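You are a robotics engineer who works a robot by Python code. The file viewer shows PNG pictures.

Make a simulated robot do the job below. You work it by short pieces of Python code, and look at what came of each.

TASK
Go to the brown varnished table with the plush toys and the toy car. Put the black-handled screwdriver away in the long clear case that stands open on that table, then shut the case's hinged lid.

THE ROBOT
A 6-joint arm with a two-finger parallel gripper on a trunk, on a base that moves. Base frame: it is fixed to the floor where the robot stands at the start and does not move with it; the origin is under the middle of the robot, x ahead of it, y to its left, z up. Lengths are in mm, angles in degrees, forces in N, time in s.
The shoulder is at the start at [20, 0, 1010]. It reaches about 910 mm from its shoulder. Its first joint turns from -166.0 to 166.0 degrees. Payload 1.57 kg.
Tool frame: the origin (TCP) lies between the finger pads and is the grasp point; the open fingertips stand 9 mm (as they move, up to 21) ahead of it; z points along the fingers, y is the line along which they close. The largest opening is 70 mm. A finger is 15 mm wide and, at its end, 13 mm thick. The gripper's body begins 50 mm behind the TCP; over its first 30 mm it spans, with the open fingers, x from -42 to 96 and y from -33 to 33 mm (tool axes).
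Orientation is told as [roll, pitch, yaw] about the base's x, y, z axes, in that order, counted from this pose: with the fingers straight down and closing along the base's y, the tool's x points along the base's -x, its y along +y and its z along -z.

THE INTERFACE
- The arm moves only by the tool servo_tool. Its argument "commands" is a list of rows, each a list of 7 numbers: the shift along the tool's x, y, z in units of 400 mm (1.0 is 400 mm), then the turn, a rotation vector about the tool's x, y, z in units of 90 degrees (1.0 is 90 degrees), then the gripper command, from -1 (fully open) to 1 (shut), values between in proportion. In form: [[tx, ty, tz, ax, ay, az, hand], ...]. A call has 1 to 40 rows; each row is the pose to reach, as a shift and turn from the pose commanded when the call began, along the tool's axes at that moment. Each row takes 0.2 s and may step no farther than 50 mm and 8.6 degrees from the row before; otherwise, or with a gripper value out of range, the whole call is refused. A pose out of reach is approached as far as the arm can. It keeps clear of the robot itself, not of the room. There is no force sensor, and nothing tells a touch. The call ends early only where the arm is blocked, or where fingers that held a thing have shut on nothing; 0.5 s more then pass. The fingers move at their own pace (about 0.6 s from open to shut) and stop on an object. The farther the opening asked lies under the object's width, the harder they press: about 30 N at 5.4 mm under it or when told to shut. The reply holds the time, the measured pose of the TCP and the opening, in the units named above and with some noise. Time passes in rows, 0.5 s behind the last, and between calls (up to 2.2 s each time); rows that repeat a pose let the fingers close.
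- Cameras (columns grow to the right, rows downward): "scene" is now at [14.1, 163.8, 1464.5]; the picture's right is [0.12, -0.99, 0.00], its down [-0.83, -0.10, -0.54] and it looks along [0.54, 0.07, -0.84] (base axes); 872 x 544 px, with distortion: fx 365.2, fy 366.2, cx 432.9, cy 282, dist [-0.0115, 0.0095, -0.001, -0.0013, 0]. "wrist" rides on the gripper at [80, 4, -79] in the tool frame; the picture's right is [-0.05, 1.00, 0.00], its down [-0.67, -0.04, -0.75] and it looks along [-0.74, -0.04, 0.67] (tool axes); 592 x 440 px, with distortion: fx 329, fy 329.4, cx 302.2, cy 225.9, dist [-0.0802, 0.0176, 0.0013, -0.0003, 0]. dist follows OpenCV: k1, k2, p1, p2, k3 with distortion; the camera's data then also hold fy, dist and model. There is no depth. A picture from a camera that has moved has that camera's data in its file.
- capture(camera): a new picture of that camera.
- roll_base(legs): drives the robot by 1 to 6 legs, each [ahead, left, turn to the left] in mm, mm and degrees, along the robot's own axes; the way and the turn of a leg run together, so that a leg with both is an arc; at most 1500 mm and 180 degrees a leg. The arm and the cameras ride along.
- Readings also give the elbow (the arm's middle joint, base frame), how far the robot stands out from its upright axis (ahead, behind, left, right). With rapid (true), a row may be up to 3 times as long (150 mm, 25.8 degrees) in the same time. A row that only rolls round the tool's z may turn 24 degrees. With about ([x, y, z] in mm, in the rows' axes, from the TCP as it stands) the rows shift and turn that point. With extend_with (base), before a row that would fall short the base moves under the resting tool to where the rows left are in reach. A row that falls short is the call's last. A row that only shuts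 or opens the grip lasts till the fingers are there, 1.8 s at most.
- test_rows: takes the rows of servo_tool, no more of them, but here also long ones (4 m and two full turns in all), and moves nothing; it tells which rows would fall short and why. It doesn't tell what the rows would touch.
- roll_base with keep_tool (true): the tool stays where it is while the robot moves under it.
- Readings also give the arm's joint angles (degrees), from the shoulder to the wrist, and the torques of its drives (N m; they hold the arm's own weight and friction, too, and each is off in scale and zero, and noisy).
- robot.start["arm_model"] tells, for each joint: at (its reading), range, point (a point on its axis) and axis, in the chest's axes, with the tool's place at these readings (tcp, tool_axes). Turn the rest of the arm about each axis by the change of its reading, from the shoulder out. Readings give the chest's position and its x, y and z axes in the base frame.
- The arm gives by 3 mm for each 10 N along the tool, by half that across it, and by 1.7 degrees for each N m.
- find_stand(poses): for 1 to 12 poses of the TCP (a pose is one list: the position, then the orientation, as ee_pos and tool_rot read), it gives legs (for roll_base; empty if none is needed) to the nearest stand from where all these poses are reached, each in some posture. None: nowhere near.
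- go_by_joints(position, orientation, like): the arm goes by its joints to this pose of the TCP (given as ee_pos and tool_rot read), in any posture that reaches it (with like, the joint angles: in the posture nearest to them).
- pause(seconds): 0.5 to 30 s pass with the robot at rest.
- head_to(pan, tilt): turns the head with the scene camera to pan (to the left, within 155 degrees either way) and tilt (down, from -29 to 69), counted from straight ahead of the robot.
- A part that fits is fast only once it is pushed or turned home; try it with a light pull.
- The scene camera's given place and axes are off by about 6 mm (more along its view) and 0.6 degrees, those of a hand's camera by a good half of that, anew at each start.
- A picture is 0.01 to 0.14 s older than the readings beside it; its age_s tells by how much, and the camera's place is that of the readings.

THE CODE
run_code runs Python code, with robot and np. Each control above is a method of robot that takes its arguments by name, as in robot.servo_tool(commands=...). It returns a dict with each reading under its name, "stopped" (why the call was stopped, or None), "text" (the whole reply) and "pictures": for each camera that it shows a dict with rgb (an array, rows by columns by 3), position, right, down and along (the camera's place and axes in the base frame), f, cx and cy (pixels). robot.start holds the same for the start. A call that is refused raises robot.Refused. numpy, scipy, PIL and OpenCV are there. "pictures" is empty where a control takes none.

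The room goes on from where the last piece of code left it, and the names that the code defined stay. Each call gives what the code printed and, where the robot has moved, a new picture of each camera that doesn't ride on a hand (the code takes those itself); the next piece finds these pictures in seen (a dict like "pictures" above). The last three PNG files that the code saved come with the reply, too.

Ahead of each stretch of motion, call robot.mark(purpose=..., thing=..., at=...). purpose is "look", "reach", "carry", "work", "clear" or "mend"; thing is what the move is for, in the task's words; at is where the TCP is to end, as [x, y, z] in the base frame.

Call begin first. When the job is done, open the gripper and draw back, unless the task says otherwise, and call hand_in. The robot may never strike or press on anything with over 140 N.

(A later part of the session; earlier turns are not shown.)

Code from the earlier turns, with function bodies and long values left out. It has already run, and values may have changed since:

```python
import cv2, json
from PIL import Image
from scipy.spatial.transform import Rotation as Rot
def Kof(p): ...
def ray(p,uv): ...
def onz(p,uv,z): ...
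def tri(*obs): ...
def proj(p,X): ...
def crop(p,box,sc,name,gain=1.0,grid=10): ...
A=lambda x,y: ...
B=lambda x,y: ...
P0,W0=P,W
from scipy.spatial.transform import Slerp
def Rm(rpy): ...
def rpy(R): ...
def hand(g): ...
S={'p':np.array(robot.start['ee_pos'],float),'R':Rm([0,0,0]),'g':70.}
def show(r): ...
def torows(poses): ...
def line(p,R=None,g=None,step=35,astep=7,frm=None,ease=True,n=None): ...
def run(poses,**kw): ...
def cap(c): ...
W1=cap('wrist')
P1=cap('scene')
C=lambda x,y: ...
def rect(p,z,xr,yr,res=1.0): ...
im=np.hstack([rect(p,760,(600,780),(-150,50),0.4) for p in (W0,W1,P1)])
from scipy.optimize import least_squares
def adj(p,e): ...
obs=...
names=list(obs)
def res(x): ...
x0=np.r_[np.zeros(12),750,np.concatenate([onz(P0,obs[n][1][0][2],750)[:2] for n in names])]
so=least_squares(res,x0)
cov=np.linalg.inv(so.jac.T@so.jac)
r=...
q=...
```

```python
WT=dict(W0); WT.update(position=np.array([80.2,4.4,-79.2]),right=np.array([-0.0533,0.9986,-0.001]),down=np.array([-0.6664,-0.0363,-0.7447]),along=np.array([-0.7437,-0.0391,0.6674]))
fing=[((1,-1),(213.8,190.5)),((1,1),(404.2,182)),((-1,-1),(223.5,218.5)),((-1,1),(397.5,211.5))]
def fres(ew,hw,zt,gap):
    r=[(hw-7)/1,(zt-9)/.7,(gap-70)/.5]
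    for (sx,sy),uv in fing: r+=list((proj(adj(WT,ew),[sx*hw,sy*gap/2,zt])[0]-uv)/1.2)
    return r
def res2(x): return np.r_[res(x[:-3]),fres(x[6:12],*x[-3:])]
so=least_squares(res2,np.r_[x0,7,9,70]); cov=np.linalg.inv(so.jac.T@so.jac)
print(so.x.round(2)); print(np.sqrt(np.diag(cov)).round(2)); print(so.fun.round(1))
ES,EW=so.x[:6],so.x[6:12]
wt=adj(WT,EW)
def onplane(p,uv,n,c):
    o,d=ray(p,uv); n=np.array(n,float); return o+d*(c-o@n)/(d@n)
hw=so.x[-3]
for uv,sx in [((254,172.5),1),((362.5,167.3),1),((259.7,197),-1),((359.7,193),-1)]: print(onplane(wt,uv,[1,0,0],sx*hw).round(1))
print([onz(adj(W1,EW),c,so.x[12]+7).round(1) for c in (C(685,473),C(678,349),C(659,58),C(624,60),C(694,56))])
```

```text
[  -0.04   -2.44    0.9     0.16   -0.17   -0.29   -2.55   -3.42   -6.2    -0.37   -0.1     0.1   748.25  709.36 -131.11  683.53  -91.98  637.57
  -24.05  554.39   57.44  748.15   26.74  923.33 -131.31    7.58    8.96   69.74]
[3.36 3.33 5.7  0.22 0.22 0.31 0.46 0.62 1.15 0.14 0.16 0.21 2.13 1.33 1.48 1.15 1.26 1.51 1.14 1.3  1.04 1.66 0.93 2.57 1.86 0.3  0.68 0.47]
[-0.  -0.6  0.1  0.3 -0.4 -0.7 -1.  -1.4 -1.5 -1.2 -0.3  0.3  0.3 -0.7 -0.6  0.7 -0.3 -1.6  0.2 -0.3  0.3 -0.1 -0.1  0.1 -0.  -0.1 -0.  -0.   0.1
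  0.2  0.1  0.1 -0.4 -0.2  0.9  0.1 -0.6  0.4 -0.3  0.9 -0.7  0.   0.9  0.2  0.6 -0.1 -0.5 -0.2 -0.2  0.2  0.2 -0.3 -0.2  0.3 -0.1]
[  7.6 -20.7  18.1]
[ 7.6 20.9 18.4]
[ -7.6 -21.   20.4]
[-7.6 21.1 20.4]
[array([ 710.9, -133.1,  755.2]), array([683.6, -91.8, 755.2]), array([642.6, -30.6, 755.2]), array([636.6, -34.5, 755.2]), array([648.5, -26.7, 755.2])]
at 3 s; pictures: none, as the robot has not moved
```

```python
robot.mark(purpose='reach',thing='black-handled screwdriver',at=[666.3,-66.2,771])
ps=line([666.3,-66.2,771],Rm([0,0,-56.2]),34,step=22)
ps+=[(ps[-1][0],ps[-1][1],34),(ps[-1][0],ps[-1][1],0)]
r=run(ps); r2=r
W2=cap('wrist'); P2=cap('scene')
crop(W2,(0,0,592,440),2.2,'a.png',1.6,50)
crop(P2,(500,170,620,270),8,'b.png',1.6,20)
```

```text
{'stopped': None, 'time_s': 4.8, 'ee_pos': [667.5, -65.5, 770.6], 'tool_rot': [-0.3, 0.0, -56.2], 'finger_gap': 14.2, 'joint angles': [5.7, 62.3, 0.0, 63.9, -0.2, 53.9, 50.5], 'joint torques': [0.06, -23.57, 0.69, -6.15, -0.09, 0.05, 0.2], 'robot x, y, heading': [-2.0, 3.3, -0.1]}
cmd [666.3 -66.2 771. ] [  0.    0.  -56.2] 0
at 5 s; pictures: scene, a.png, b.png
```

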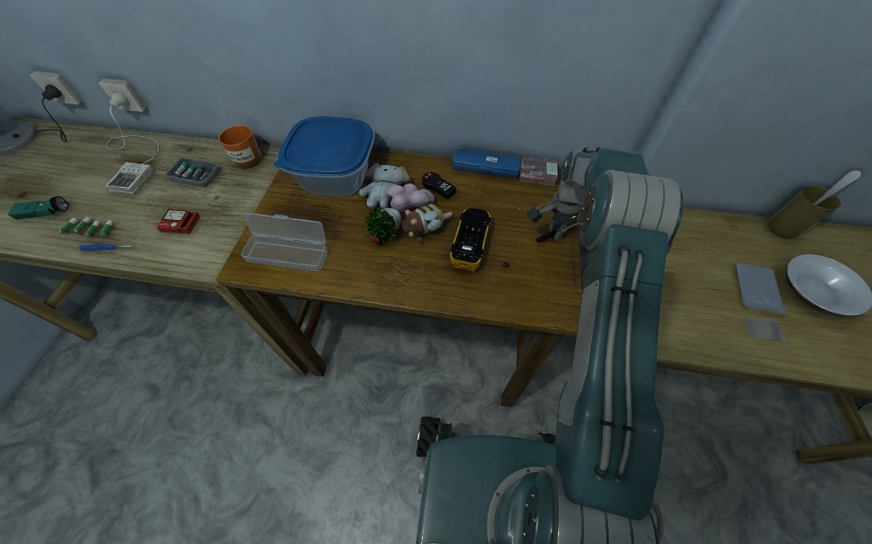

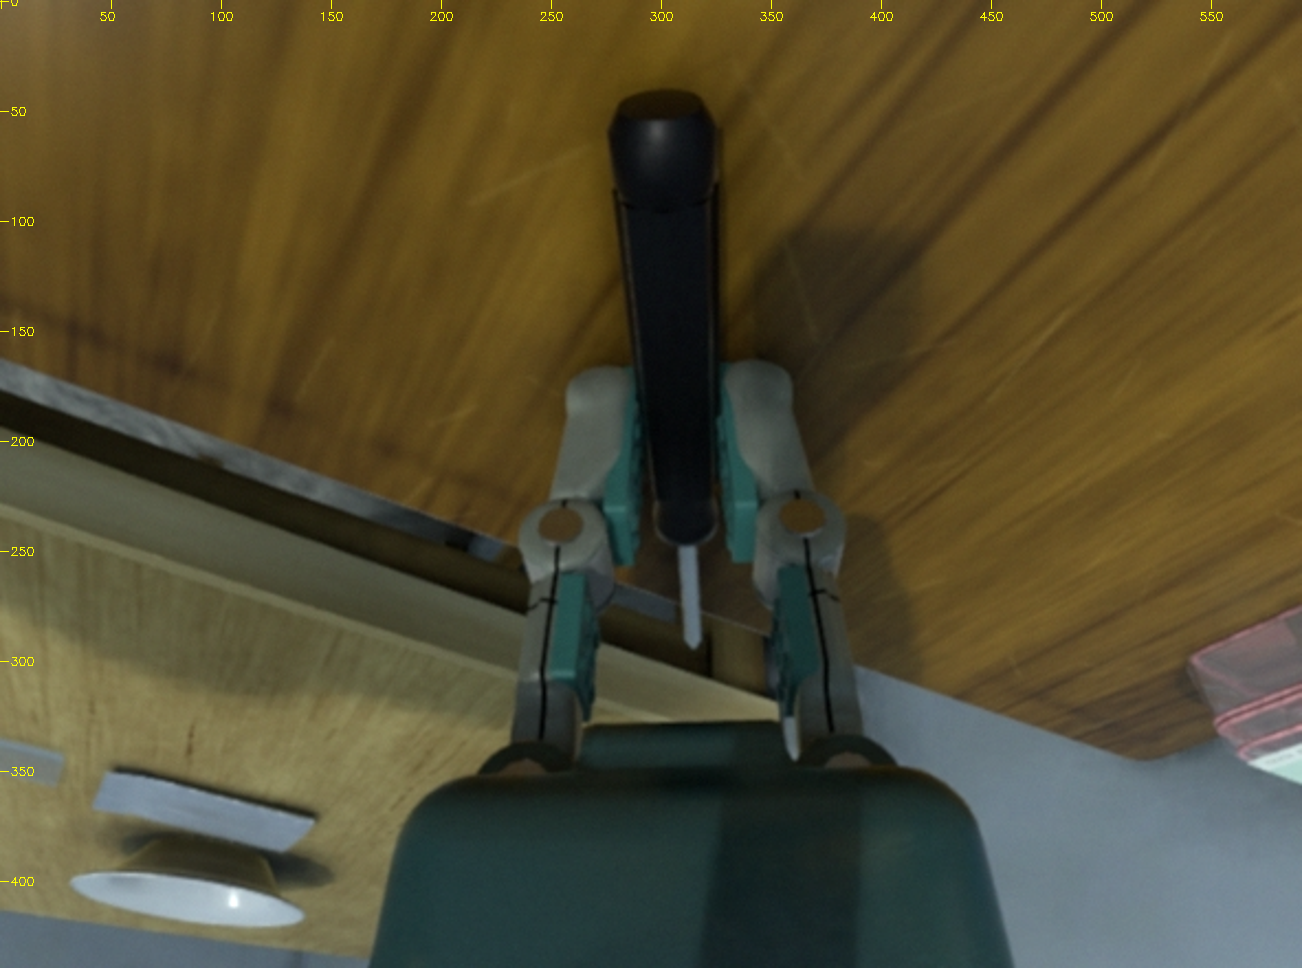

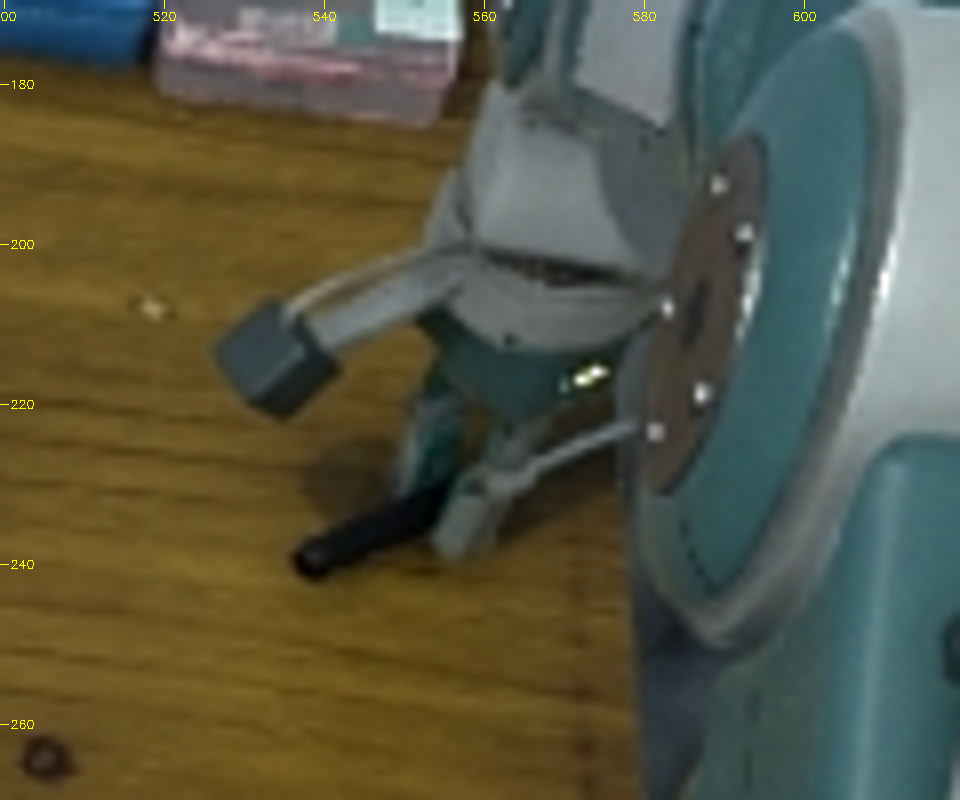

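```python
D=lambda x,y:(230+x/12-.5,200+y/12-.5)
ZT=748.5
def casepts(c,zt=None):
    zt=ZT if zt is None else zt
    cx,cy,yaw,L,Wd,H,th=c[:7]; Rz=Rot.from_euler('z',yaw,degrees=True).as_matrix(); o=np.array([cx,cy,zt]); d={}
    for n,sx,sy in (('FL',-1,1),('FR',-1,-1),('BR',1,-1),('BL',1,1)):
        d['f'+n]=o+Rz@[sx*Wd/2,sy*L/2,1]; d['r'+n]=o+Rz@[sx*Wd/2,sy*L/2,H]
    t=np.radians(th)
    for n,sy in (('L',1),('R',-1)):
        d['t'+n]=o+Rz@[Wd/2+2-(Wd+2)*np.cos(t),sy*L/2,H+(Wd+2)*np.sin(t)]
    return d
co={'rFL':D(128,670),'rFR':D(1052,790),'rBR':D(1148,535),'rBL':D(258,420),'fFL':D(192,738),'fFR':D(1082,855),'fBR':D(1176,615),'fBL':D(312,507),'tL':D(155,148),'tR':D(1100,262)}
Pa=adj(P0,ES)
f=lambda c:np.concatenate([proj(Pa,casepts(c)[k])[0]-v for k,v in co.items()])
sc=least_squares(f,[506,585,0,187,60,30,105]); print(sc.x.round(1),sc.fun.round(1)); print({k:v.round(0) for k,v in casepts(sc.x).items()})
print('tip',tri((adj(W1,EW),C(685,473)),(adj(W2,EW),C(694,650))))
print('tool-frame', [onplane(wt,c,[0,0,1],15).round(1) for c in (C(663,103),C(694,650))])
print('table',onz(Pa,A(60,628),ZT),onz(Pa,A(1343,815),ZT))
print('plant',onz(Pa,A(630,440),ZT+60),'tub',onz(Pa,A(400,330),ZT),onz(Pa,A(400,255),ZT+100))
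print(robot.find_stand(poses=[[510,585,770,0,0,-90],[600,585,840,0,0,-90],[480,585,900,0,0,-90]])['text'])
print(r2['text'])
```

```text
[508.6 590.1  -1.2 189.4  62.6  26.5 102.4] [-0.  -0.4 -0.2 -0.5  0.2 -0.   0.2  0.4 -0.7  0.3  0.2  0.4  0.4 -0.2 -0.1 -0.2  0.5  0.2 -0.4 -0.1]
{'fFL': array([479., 685., 750.]), 'rFL': array([479., 685., 775.]), 'fFR': array([475., 496., 750.]), 'rFR': array([475., 496., 775.]), 'fBR': array([538., 495., 750.]), 'rBR': array([538., 495., 775.]), 'fBL': array([542., 684., 750.]), 'rBL': array([542., 684., 775.]), 'tL': array([558., 684., 838.]), 'tR': array([554., 494., 838.])}
tip (array([ 710.6, -129.1,  758.4]), [1.9, 1.9])
tool-frame [array([53.8,  0.1, 15. ]), array([-81.4,   0.3,  15. ])]
table [422.25662991 730.92554022 748.5       ] [ 394.94447091 -113.90322966  748.5       ]
plant [585.4499945  367.15496256 808.5       ] tub [727.0409952  591.07843176 748.5       ] [701.42192057 554.84800844 848.5       ]
legs: [[75.0, 300.0, 0.0]]
time_s: 4.8
ee_pos: [667.5, -65.5, 770.6]
tool_rot: [-0.3, 0.0, -56.2]
finger_gap: 14.2
joint angles: [5.7, 62.3, 0.0, 63.9, -0.2, 53.9, 50.5]
joint torques: [0.06, -23.57, 0.69, -6.15, -0.09, 0.05, 0.2]
elbow: [359.4, -35.6, 1145.6]
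joints allow a turn about the tool's z of: [120.0, -220.0]
robot x, y, heading: [-2.0, 3.3, -0.1]
stands out: [717.0, 324.0, 285.0, 285.0]
chest position: [1.2, -0.1, 1009.0]
chest axes: [[1.0, 0.0, -0.0018], [0.0, 1.0, -0.0005], [0.0018, 0.0005, 1.0]]
head pan, tilt: [7.2, 56.9]
at 5 s; pictures: scene
```

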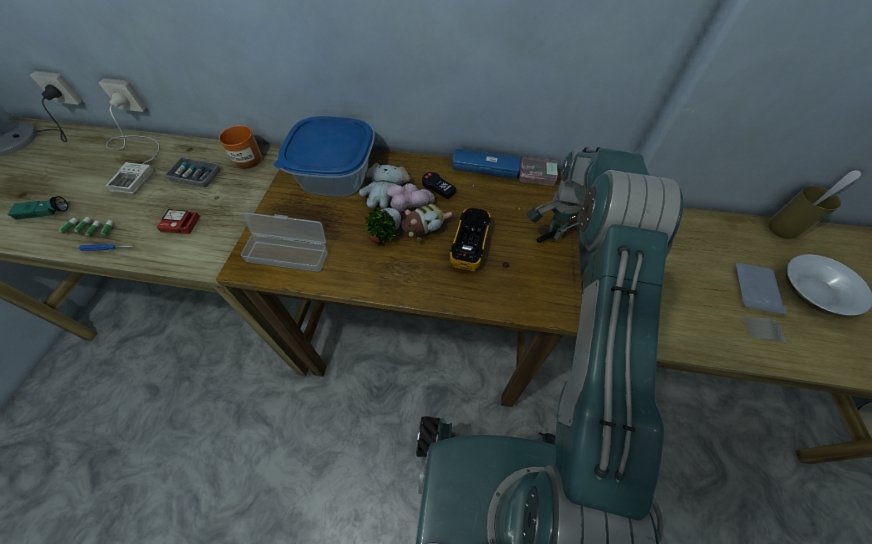

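```python
robot.mark(purpose='look',thing='floor on the way to the clear case',at=[666.3,-66.2,771])
r=robot.head_to(pan=7.2,tilt=69); show(r)
```

```text
{'stopped': None, 'time_s': 6.0, 'ee_pos': [667.4, -65.6, 770.6], 'tool_rot': [-0.3, 0.0, -56.2], 'finger_gap': 14.2, 'joint angles': [5.7, 62.3, 0.0, 63.9, -0.2, 53.9, 50.6], 'joint torques': [0.52, -24.06, 1.03, -5.94, -0.06, 0.1, 0.29], 'robot x, y, heading': [-2.0, 3.3, -0.1]}
at 6 s; pictures: scene
```

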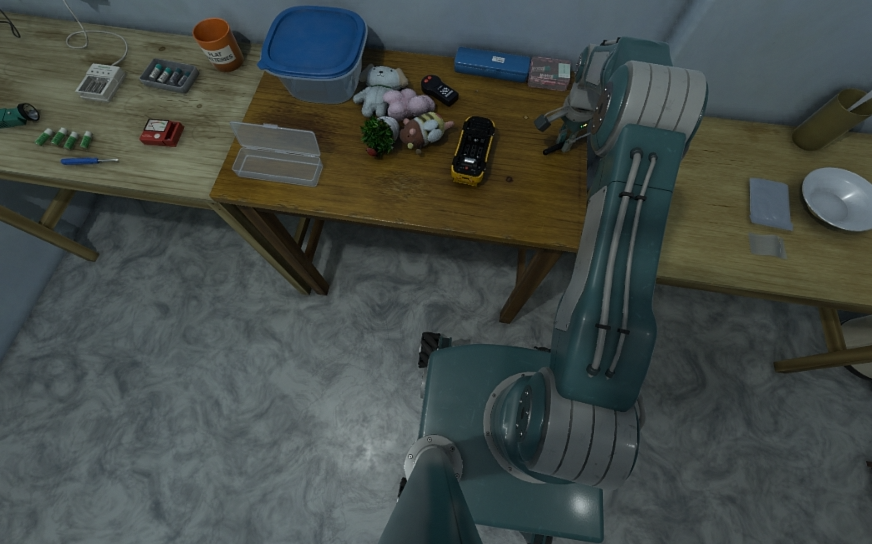

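```python
P3=seen['scene']
def bez(ctrl,R=None,g=None,step=35,astep=7,frm=None,r0=0.0,r1=1.0,n=None):
    p0,Ra,g0=frm or (S['p'],S['R'],S['g'])
    R=Ra if R is None else R; g=g0 if g is None else g
    c=np.array([p0]+[np.array(x,float) for x in ctrl]); ts=np.linspace(0,1,400)
    from math import comb
    m=len(c)-1; pts=sum(comb(m,k)*((1-ts)**(m-k)*ts**k)[:,None]*c[k] for k in range(m+1))
    L=np.r_[0,np.cumsum(np.linalg.norm(np.diff(pts,axis=0),axis=1))]
    ang=np.degrees(Rot.from_matrix(Ra.T@R).magnitude())
    n=n or int(np.ceil(1.2*max(L[-1]/step,ang/astep/(r1-r0)))); sl=Slerp([0,1],Rot.from_matrix([Ra,R])); out=[]
    for i in range(1,n+1):
        u=i/n; s=min(1.,0.6*u+0.4*(3*u*u-2*u**3)); q=float(np.clip((s-r0)/(r1-r0),0,1))
        out.append((np.array([np.interp(s*L[-1],L,pts[:,k]) for k in range(3)]),sl(q).as_matrix(),g0+(g-g0)*q))
    return out
robot.mark(purpose='carry',thing='black-handled screwdriver',at=[508,602,774])
ps=bez([[666,-66,850],[600,-10,875],[503,100,875]],Rm([0,0,-91.2]),r0=0.1,step=40)
r=run(ps); W3=cap('wrist')
crop(W3,(0,0,592,440),2.2,'c.png',1.6,50)
if r['finger_gap']>11 and not r['stopped']:
    r=robot.roll_base(legs=[[0,510,0]]); show(r); r4=r
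    W4=cap('wrist'); P4=cap('scene')
    crop(W4,(0,0,592,440),2.2,'a.png',1.6,50)
    crop(P4,(420,90,620,230),6,'b.png',1.6,20)
```

```text
{'stopped': None, 'time_s': 8.3, 'ee_pos': [503.2, 102.9, 874.8], 'tool_rot': [0.1, 0.0, -91.0], 'finger_gap': 14.2, 'joint angles': [-11.9, 30.8, 0.0, 105.7, 0.1, 43.4, 102.8], 'joint torques': [0.04, -18.67, 0.81, -6.2, -0.02, -0.05, 0.26], 'robot x, y, heading': [-2.0, 3.3, -0.1]}
cmd [503. 100. 875.] [  0.    0.  -91.2] 0.0
{'stopped': None, 'time_s': 11.1, 'ee_pos': [505.4, 607.9, 875.3], 'tool_rot': [0.1, -0.1, -91.5], 'finger_gap': 13.8, 'joint angles': [-11.5, 30.6, 0.0, 105.8, 0.2, 43.4, 102.4], 'joint torques': [1.32, -19.1, 0.64, -5.98, 0.05, -0.14, 0.16], 'robot x, y, heading': [2.3, 510.0, -0.4]}
at 11 s; pictures: scene, c.png, a.png, b.png
```

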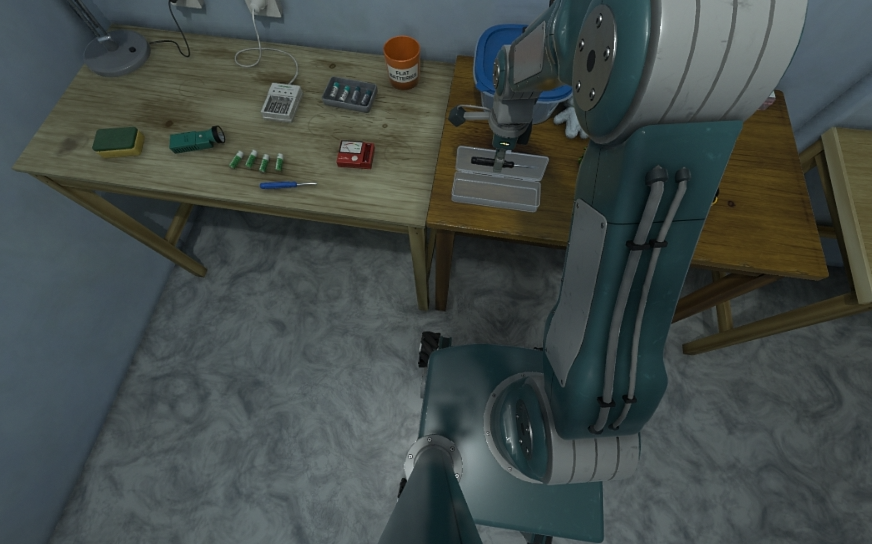

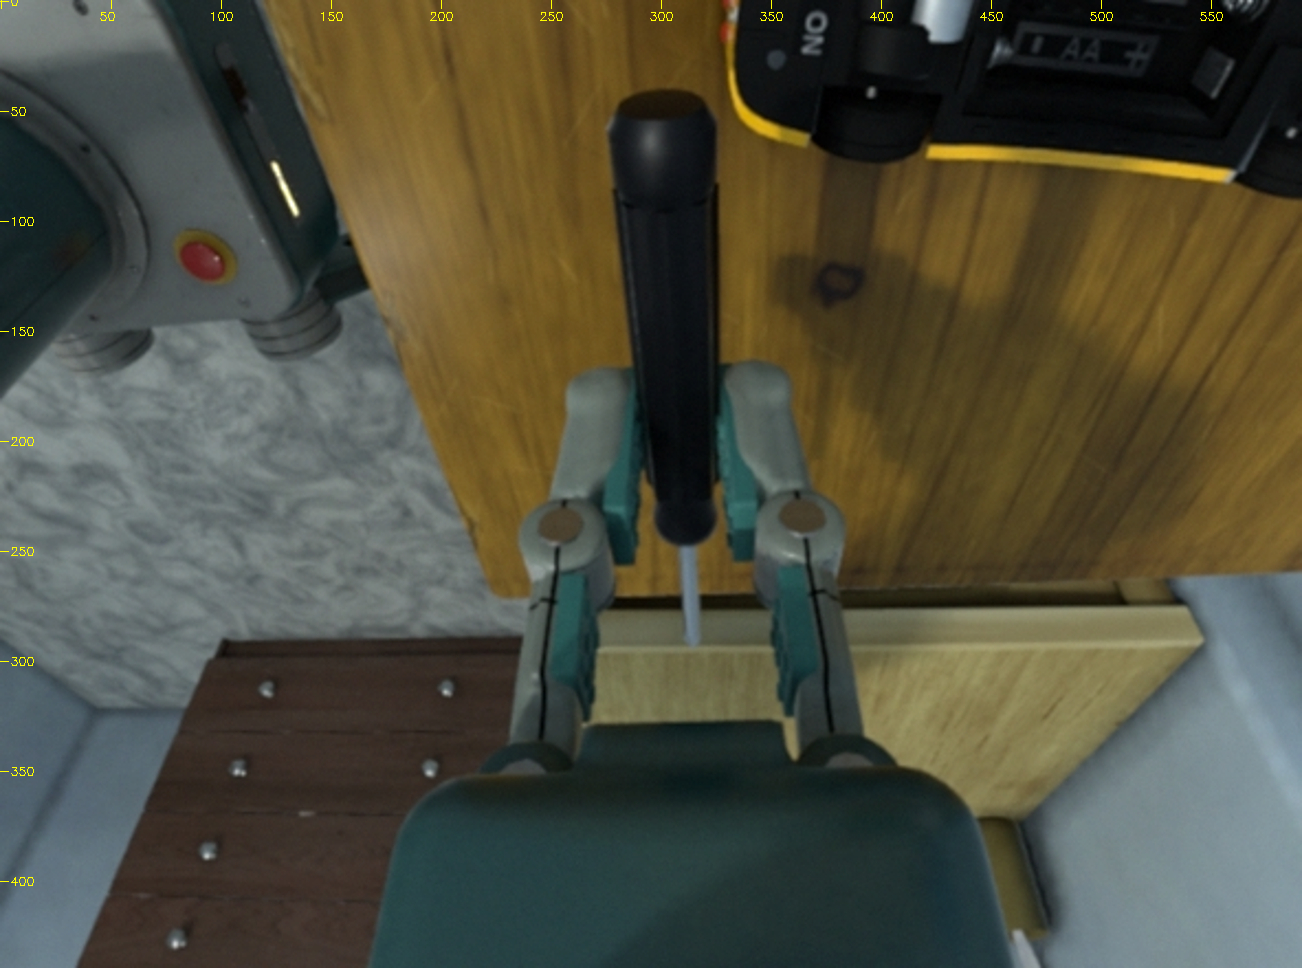

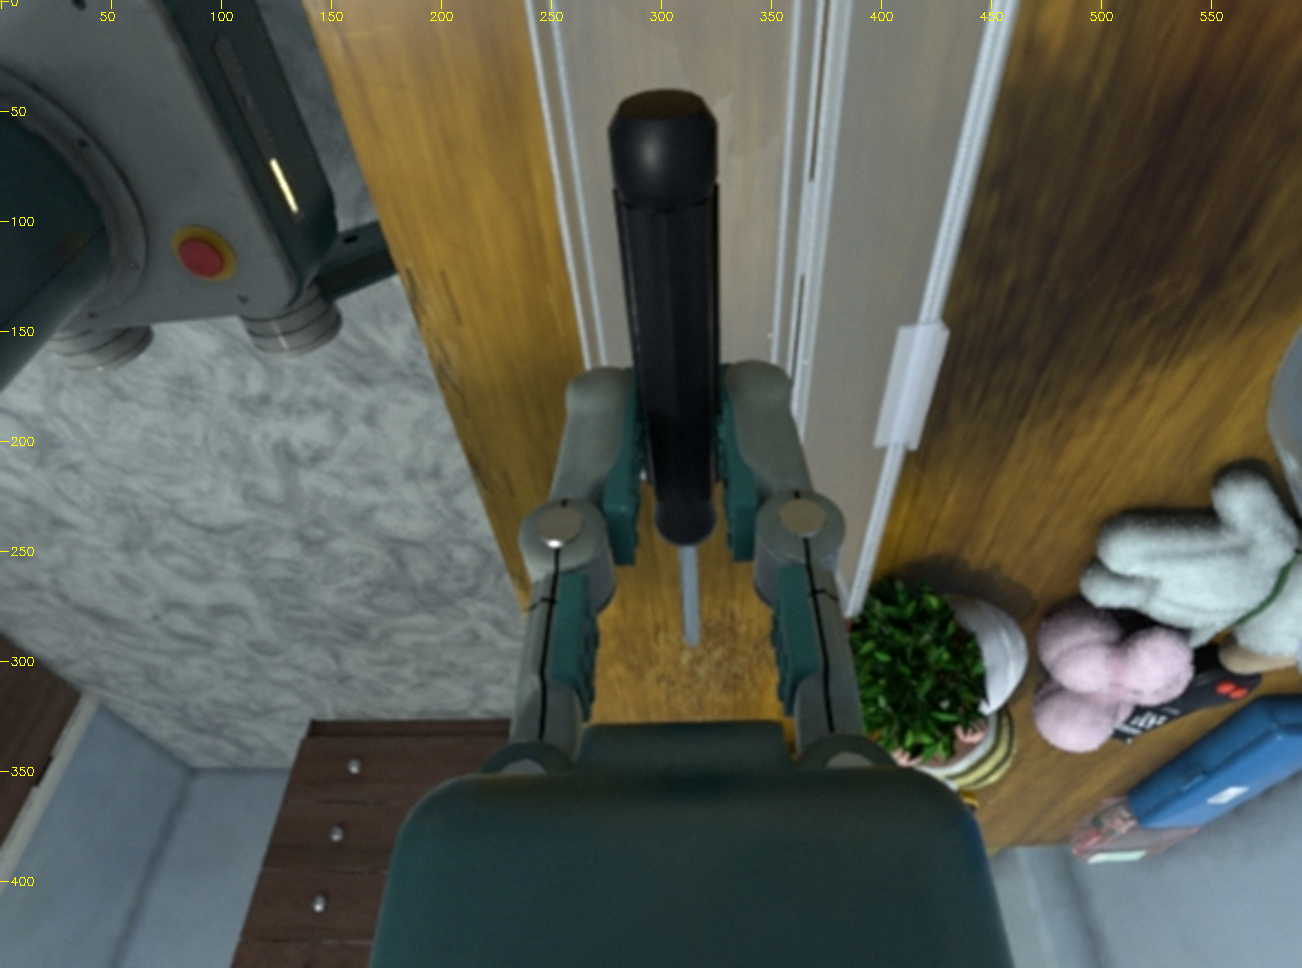

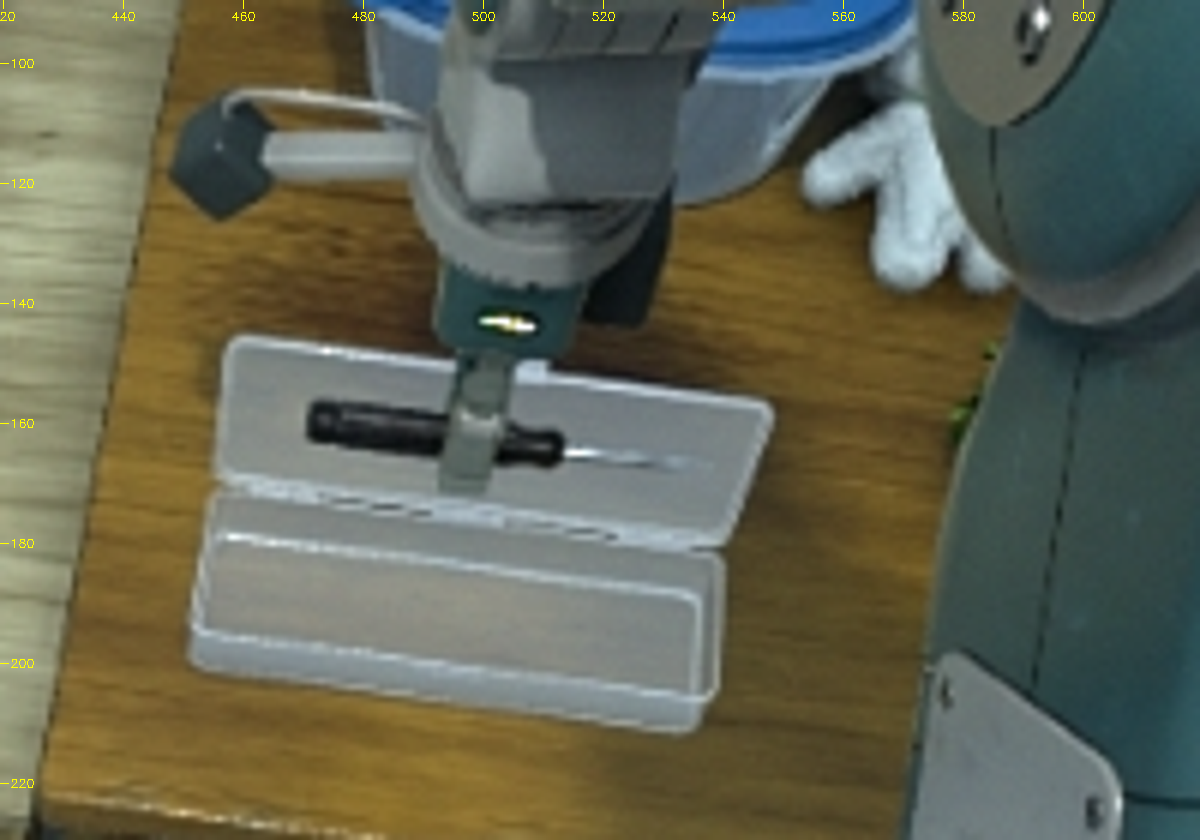

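```python
E=lambda x,y:(420+x/6-.5,90+y/6-.5)
co4={'rFL':E(190,629),'rFR':E(717,701),'rBR':E(723,553),'rBL':E(216,489),'fFL':E(187,665),'fFR':E(698,733),'fBR':E(700,595),'fBL':E(217,533),'tL':E(227,335),'tR':E(778,402)}
Pa4=adj(P4,ES); Wa4=adj(W4,EW)
f=lambda c:np.concatenate([proj(Pa4,casepts(c)[k])[0]-v for k,v in co4.items()])
sc4=least_squares(f,sc.x); print(sc4.x.round(1),sc4.fun.round(1))
edges=[('fFL','fFR'),('fFR','fBR'),('fBR','fBL'),('fBL','fFL'),('rFL','rFR'),('rFR','rBR'),('rBR','rBL'),('rBL','rFL'),('tL','tR'),('tL','rBL'),('tR','rBR')]
def overlay(p,c,name,sc_=2.2):
    a=cv2.resize(np.clip(p['rgb']*1.5,0,255).astype(np.uint8),None,fx=sc_,fy=sc_,interpolation=cv2.INTER_CUBIC); d=casepts(c)
    for u,v in edges:
        for q in (proj(p,np.linspace(d[u],d[v],25))+.5)*sc_:
            if abs(q).max()<5000: cv2.circle(a,(int(q[0]),int(q[1])),2,(255,0,0),-1)
    Image.fromarray(a).save(name)
overlay(Wa4,sc4.x,'a.png')
crop(W4,(340,0,500,300),4,'b.png',1.6,20)
for n,pts,z in [('rimF',[(533,0),(589,365)],775),('floorF',[(553,0),(604,362)],750),('floorB',[(798,0),(774,360)],750),('rimB',[(821,0),(789,360)],775),('lid',[(1005,0),(935,310),(853,610)],838),('tab',[(899,326),(875,446),(948,325),(917,448)],840)]:
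    print(n,[onz(Wa4,C(*q),z).round(1) for q in pts])
print('knot',onz(adj(W3,EW),C(838,283),ZT), tri((adj(W3,EW),C(838,283)),(Pa,(505.2,264.3)),(adj(W0,EW),B(772,234))))
Rt=Rm(r4['tool_rot']); pt=np.array(r4['ee_pos'])
print('butt,tip proj',proj(Pa4,[pt+Rt@[54,0,15],pt+Rt@[-81,0,15]]),E(306,421),E(712,466))
print('tcp from cam',W4['position']-Rt@WT['position'])
print('lid corner',tri((Wa4,C(849,620)),(Pa4,E(775,404))))
```

```text
[504.6 596.7  -1.5 190.9  63.   25.9 102.4] [ 0.4 -0.  -0.3 -0.5  0.   0.2 -0.3 -0.1  0.3  0.5 -0.1  0.4  0.8 -0.1 -1.1 -0.5  0.6 -0.  -0.4  0.2]
rimF [array([478.3, 658.9, 775. ]), array([474.7, 557.8, 775. ])]
floorF [array([478.8, 653. , 750. ]), array([475.4, 539.3, 750. ])]
floorB [array([539.5, 648.1, 750. ]), array([536. , 535.3, 750. ])]
rimB [array([541. , 653.9, 775. ]), array([537.6, 554.6, 775. ])]
lid [array([557. , 667.9, 838. ]), array([556.2, 614.6, 838. ]), array([552. , 507.8, 838. ])]
tab [array([549. , 612.8, 840. ]), array([548.6, 580. , 840. ]), array([558.7, 612.4, 840. ]), array([558.4, 578.6, 840. ])]
knot [553.56561987  58.06992635 748.5       ] (array([554.1,  57.6, 748.4]), [0.5, 0.4, 0.3])
butt,tip proj [[470.82461901 157.68411367]
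 [538.40125895 166.2094173 ]] (470.5, 159.66666666666669) (538.1666666666666, 167.16666666666669)
tcp from cam [506.03669027 611.10096878 876.23253716]
lid corner (array([551.7, 499.4, 835.9]), [0.5, 0.5])
at 11 s; pictures: a.png, b.png
```

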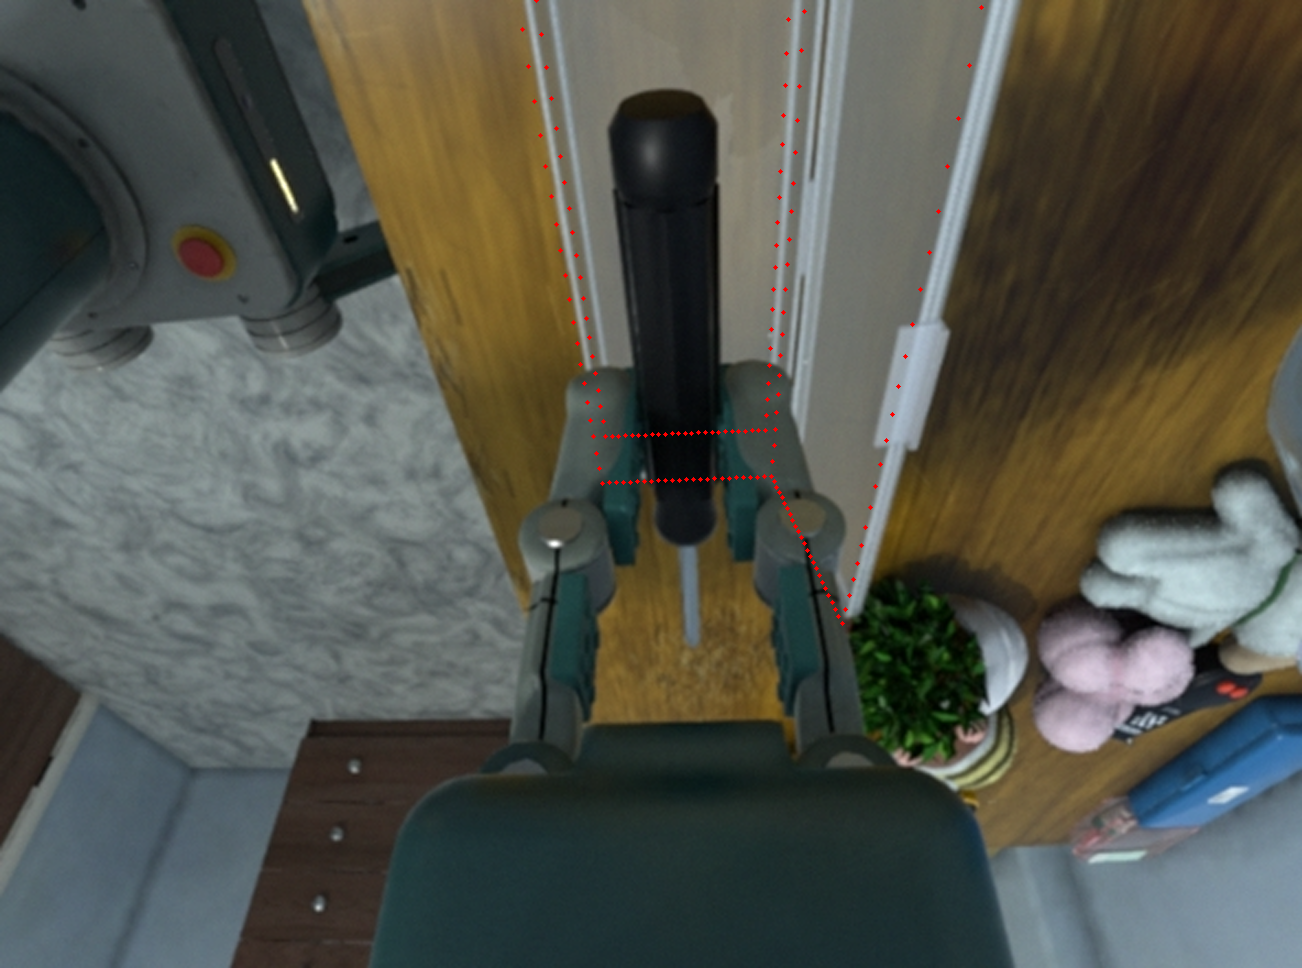

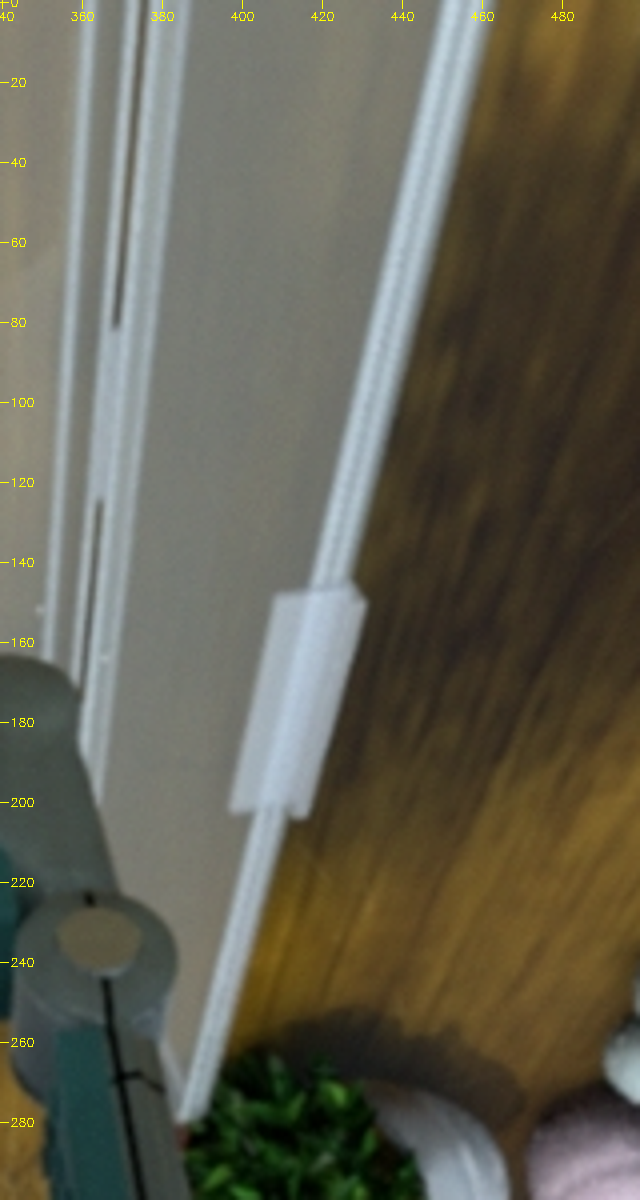

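```python
S['p']=np.array([506,611,875.]); S['R']=Rm([0,0,-91.5])
robot.mark(purpose='carry',thing='black-handled screwdriver',at=[507.3,609.5,773])
ps=line([507.3,609.5,782],Rm([0,0,-91.8]),step=28); ps+=line([507.3,609.5,773],frm=ps[-1],n=2)
r=run(ps); r5=r
W5=cap('wrist'); P5=cap('scene')
if not r['stopped'] and abs(r['ee_pos'][2]-773)<2.5:
    robot.mark(purpose='clear',thing='black-handled screwdriver',at=[507.3,609.5,773])
    r=run([(S['p'],S['R'],23.)]); r6=r
W6=cap('wrist'); P6=cap('scene')
crop(W5,(0,0,592,440),2.2,'c.png',1.6,50)
crop(W6,(0,0,592,440),2.2,'a.png',1.6,50)
crop(P6,(420,90,620,230),6,'b.png',1.6,20)
```

```text
{'stopped': None, 'time_s': 13.1, 'ee_pos': [505.4, 608.1, 774.7], 'tool_rot': [0.1, 0.0, -91.5], 'finger_gap': 13.8, 'joint angles': [-11.7, 42.3, 0.0, 106.0, 0.0, 31.6, 102.8], 'joint torques': [-0.01, -19.65, 1.01, -4.7, 0.06, -0.03, 0.18], 'robot x, y, heading': [2.3, 509.9, -0.4]}
cmd [507.3 609.5 773. ] [  0.    0.  -91.8] 0.0
{'stopped': None, 'time_s': 13.7, 'ee_pos': [505.3, 607.7, 775.1], 'tool_rot': [0.0, 0.0, -92.0], 'finger_gap': 22.8, 'joint angles': [-11.7, 42.2, 0.0, 105.9, -0.1, 31.7, 103.3], 'joint torques': [-0.01, -20.23, 0.75, -4.73, 0.07, -0.08, 0.29], 'robot x, y, heading': [2.3, 509.9, -0.4]}
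cmd [507.3 609.5 773. ] [  0.    0.  -91.8] 23.0
at 14 s; pictures: scene, c.png, a.png, b.png
```

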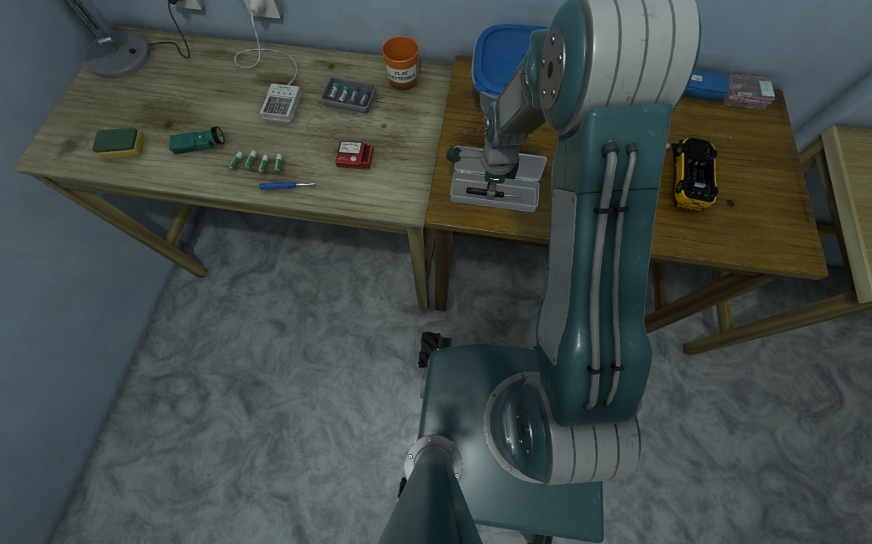

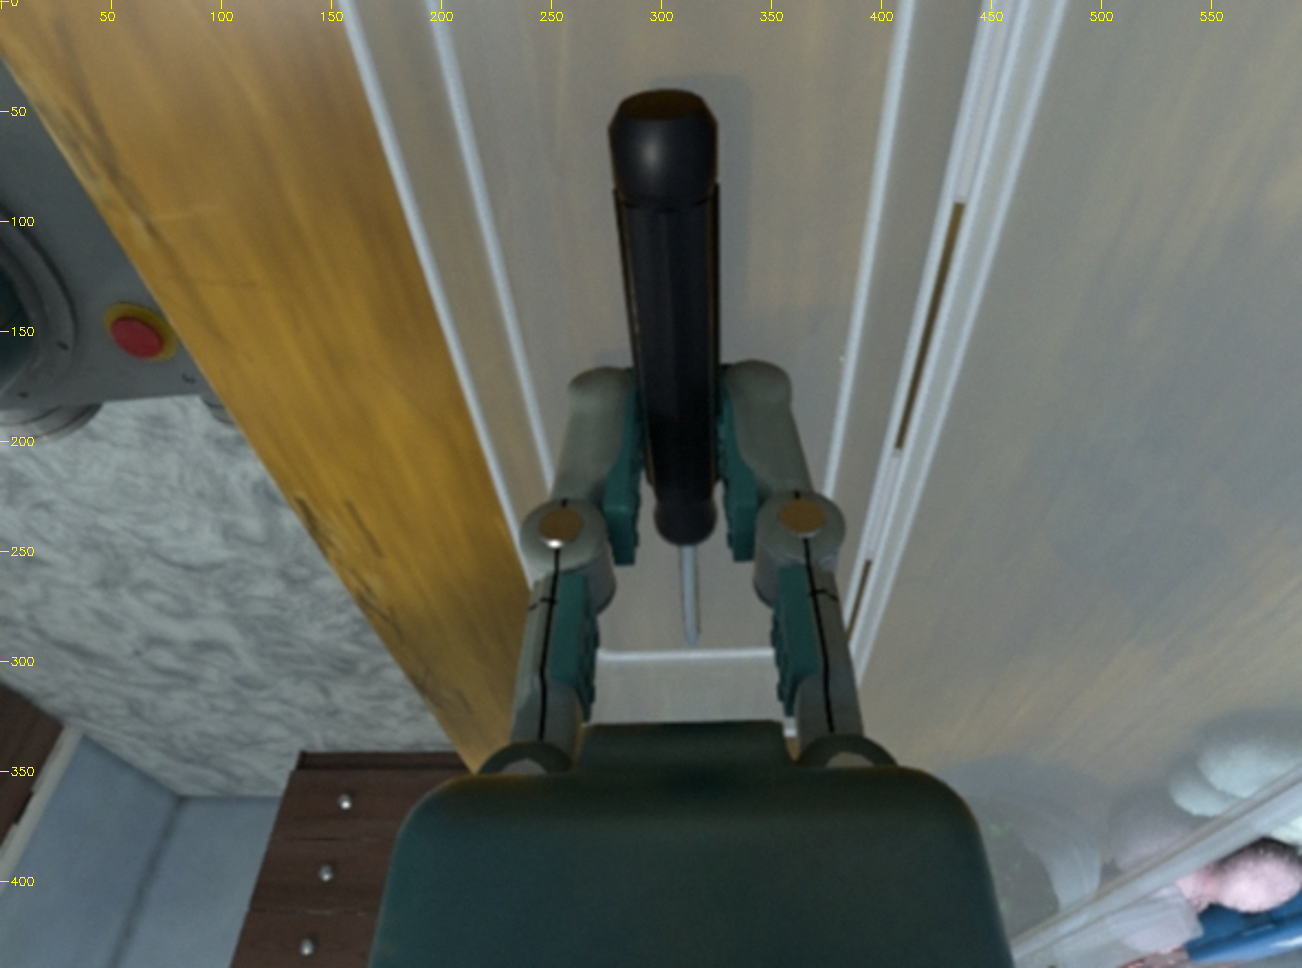

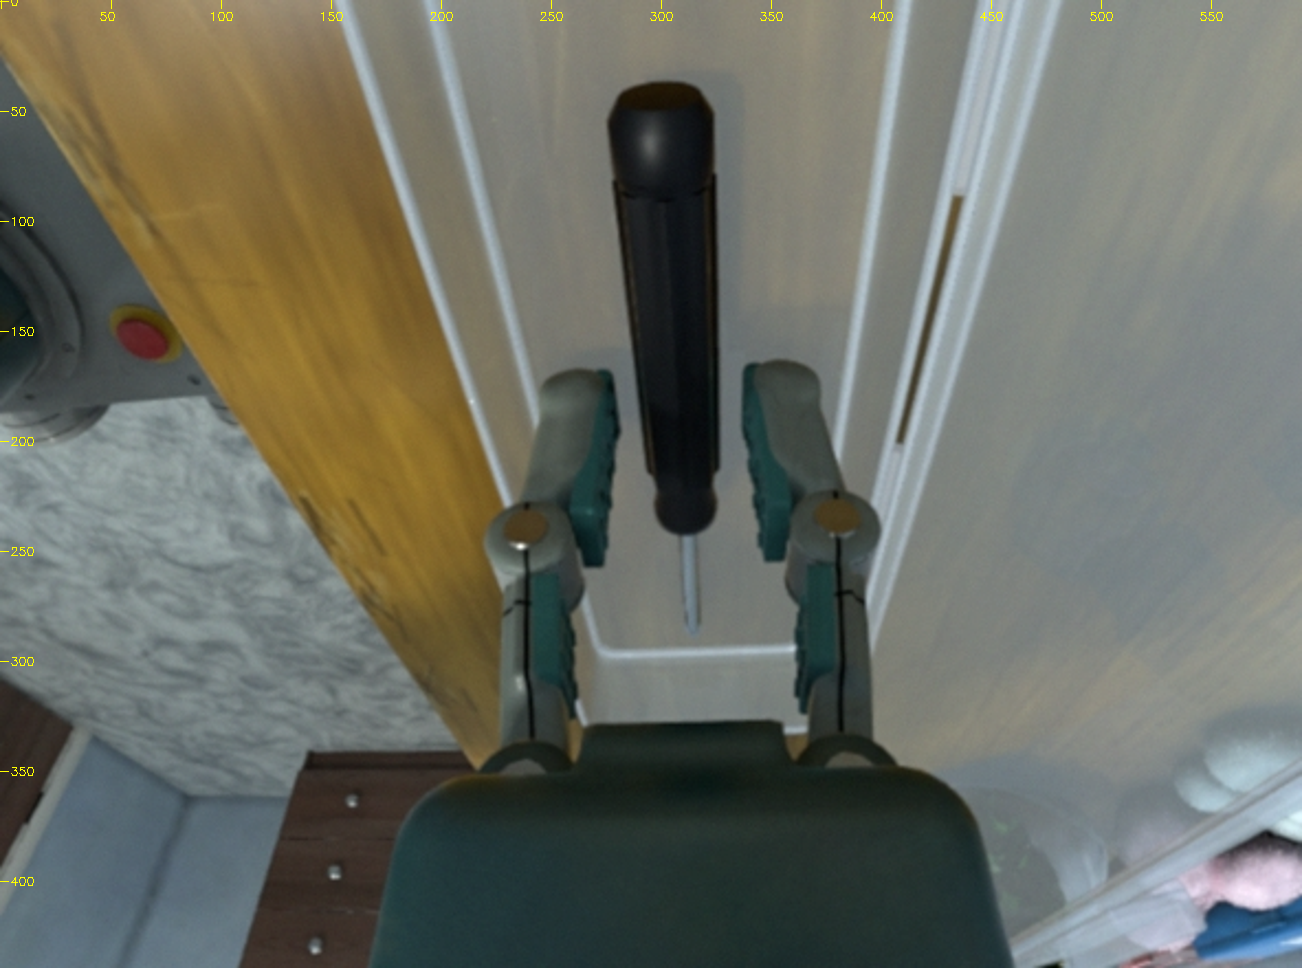

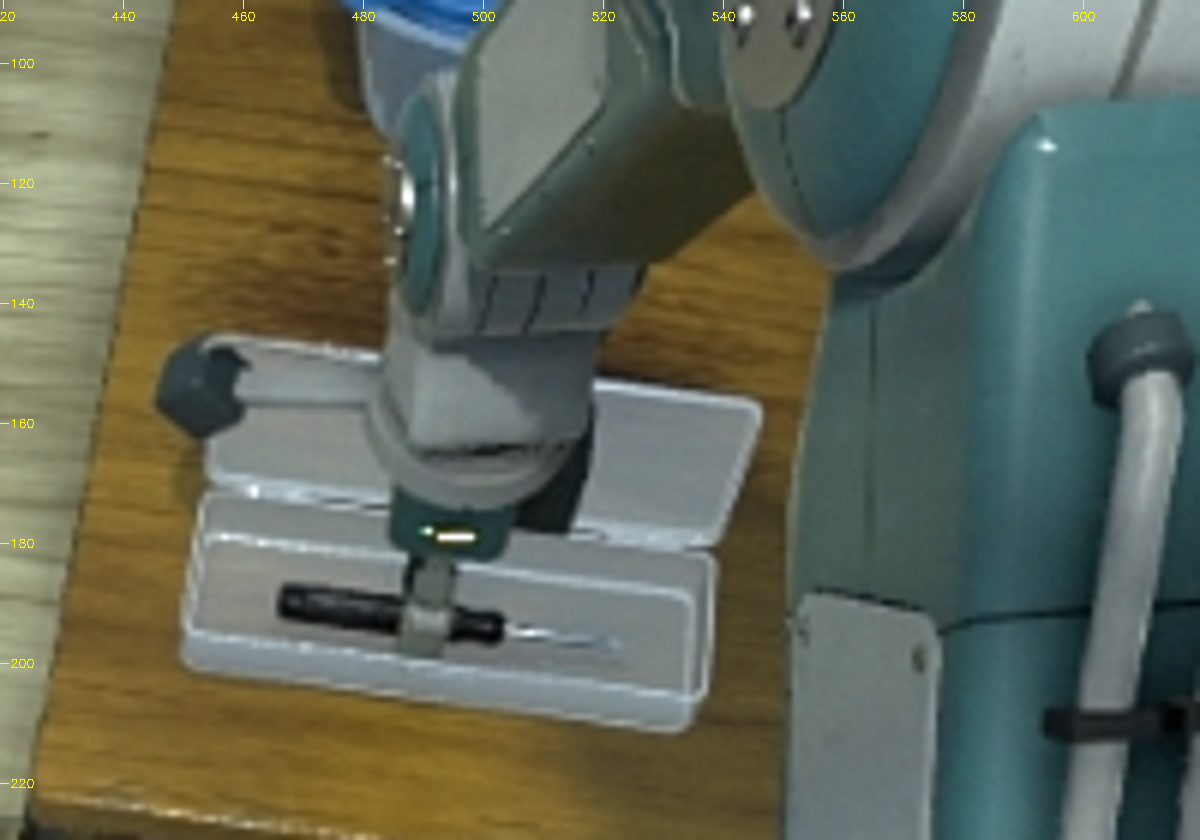

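```python
Wa6=adj(W6,EW); Pa6=adj(P6,ES)
print('tcp from cam',W6['position']-Rm(r6['tool_rot'])@WT['position'],W5['position']-Rm(r5['tool_rot'])@WT['position'])
for n,pts,z in [('rimF',[(349,0),(500,490)],775),('floorF',[(427,0),(533,405),(600,655)],750),('floorB',[(904,0),(842,430)],750),('rimB',[(977,0),(952,200),(893,440)],775),('gap',[(958,200),(901,440)],775),('lid in',[(964,210),(907,440)],777),('lid out',[(1052,0),(915,500)],778),('end',[(620,654),(780,650)],750)]:
    print(n,[onz(Wa6,C(*q),z).round(1) for q in pts])
print('gap ends',tri((Wa4,C(813,179)),(Wa6,C(901,442))))
co6={'rFL':E(182,629),'rFR':E(708,701),'rBR':E(715,553),'rBL':E(206,489),'fFL':E(180,665),'fFR':E(690,733),'fBR':E(693,595),'fBL':E(207,533),'tR':E(767,402)}
f=lambda c:np.concatenate([proj(Pa6,casepts(c)[k])[0]-v for k,v in co6.items()])
sc6=least_squares(f,sc.x); print(sc6.x.round(1),sc6.fun.round(1))
# intersect edge planes from both wrist views
def plane(p,a,b):
    o,d1=ray(p,a); _,d2=ray(p,b); n=np.cross(d1,d2); n/=np.linalg.norm(n); return n,n@o
def edge(pl,y):
    A_=np.array([[n[0],n[2]] for n,c in pl]); b=np.array([c-n[1]*y for n,c in pl]); return np.linalg.lstsq(A_,b,rcond=None)[0].round(1)
print('lid top',edge([plane(Wa4,C(1005,0),C(853,610)),plane(Wa6,C(1300,775),C(1020,948))],560))
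print('rimF',edge([plane(Wa4,C(533,0),C(589,365)),plane(Wa6,C(349,0),C(500,490))],596))
print('rimB',edge([plane(Wa4,C(821,0),C(789,360)),plane(Wa6,C(977,0),C(893,440))],596))
print('tub', tri((Pa,A(270,225)),(Pa6,(472,88))) )
crop(P6,(450,10,600,130),8,'b.png',1.6,20)
```

```text
tcp from cam [505.00374073 606.60241346 774.8       ] [505.74030585 607.53904249 775.49244118]
rimF [array([478. , 678.5, 775. ]), array([474.7, 607.3, 775. ])]
floorF [array([477.9, 672.6, 750. ]), array([476.4, 603.9, 750. ]), array([474., 507., 750.])]
floorB [array([538.3, 667.1, 750. ]), array([536.5, 591.8, 750. ])]
rimB [array([538.9, 673. , 775. ]), array([540.1, 652.1, 775. ]), array([538.5, 613.1, 775. ])]
gap [array([540.9, 652.1, 775. ]), array([539.8, 613. , 775. ])]
lid in [array([541. , 651.9, 777. ]), array([539.9, 615. , 777. ])]
lid out [array([545. , 673.4, 778. ]), array([543.1, 602. , 778. ])]
end [array([480. , 507.1, 750. ]), array([526.6, 505. , 750. ])]
gap ends (array([540.8, 612.4, 774.5]), [0.9, 0.9])
[504.6 596.5  -1.7 190.7  62.8  25.7 103.4] [ 0.3 -0.  -0.3 -0.5 -0.   0.3  0.1  0.   0.2  0.4 -0.2  0.3  0.7 -0.  -0.6 -0.4 -0.2  0. ]
lid top [554.2 836.6]
rimF [477.5 783.4]
rimB [539.7 771.4]
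tub (array([736.8, 671.9, 829.7]), [3.3, 3.3])
at 14 s; pictures: b.png
```

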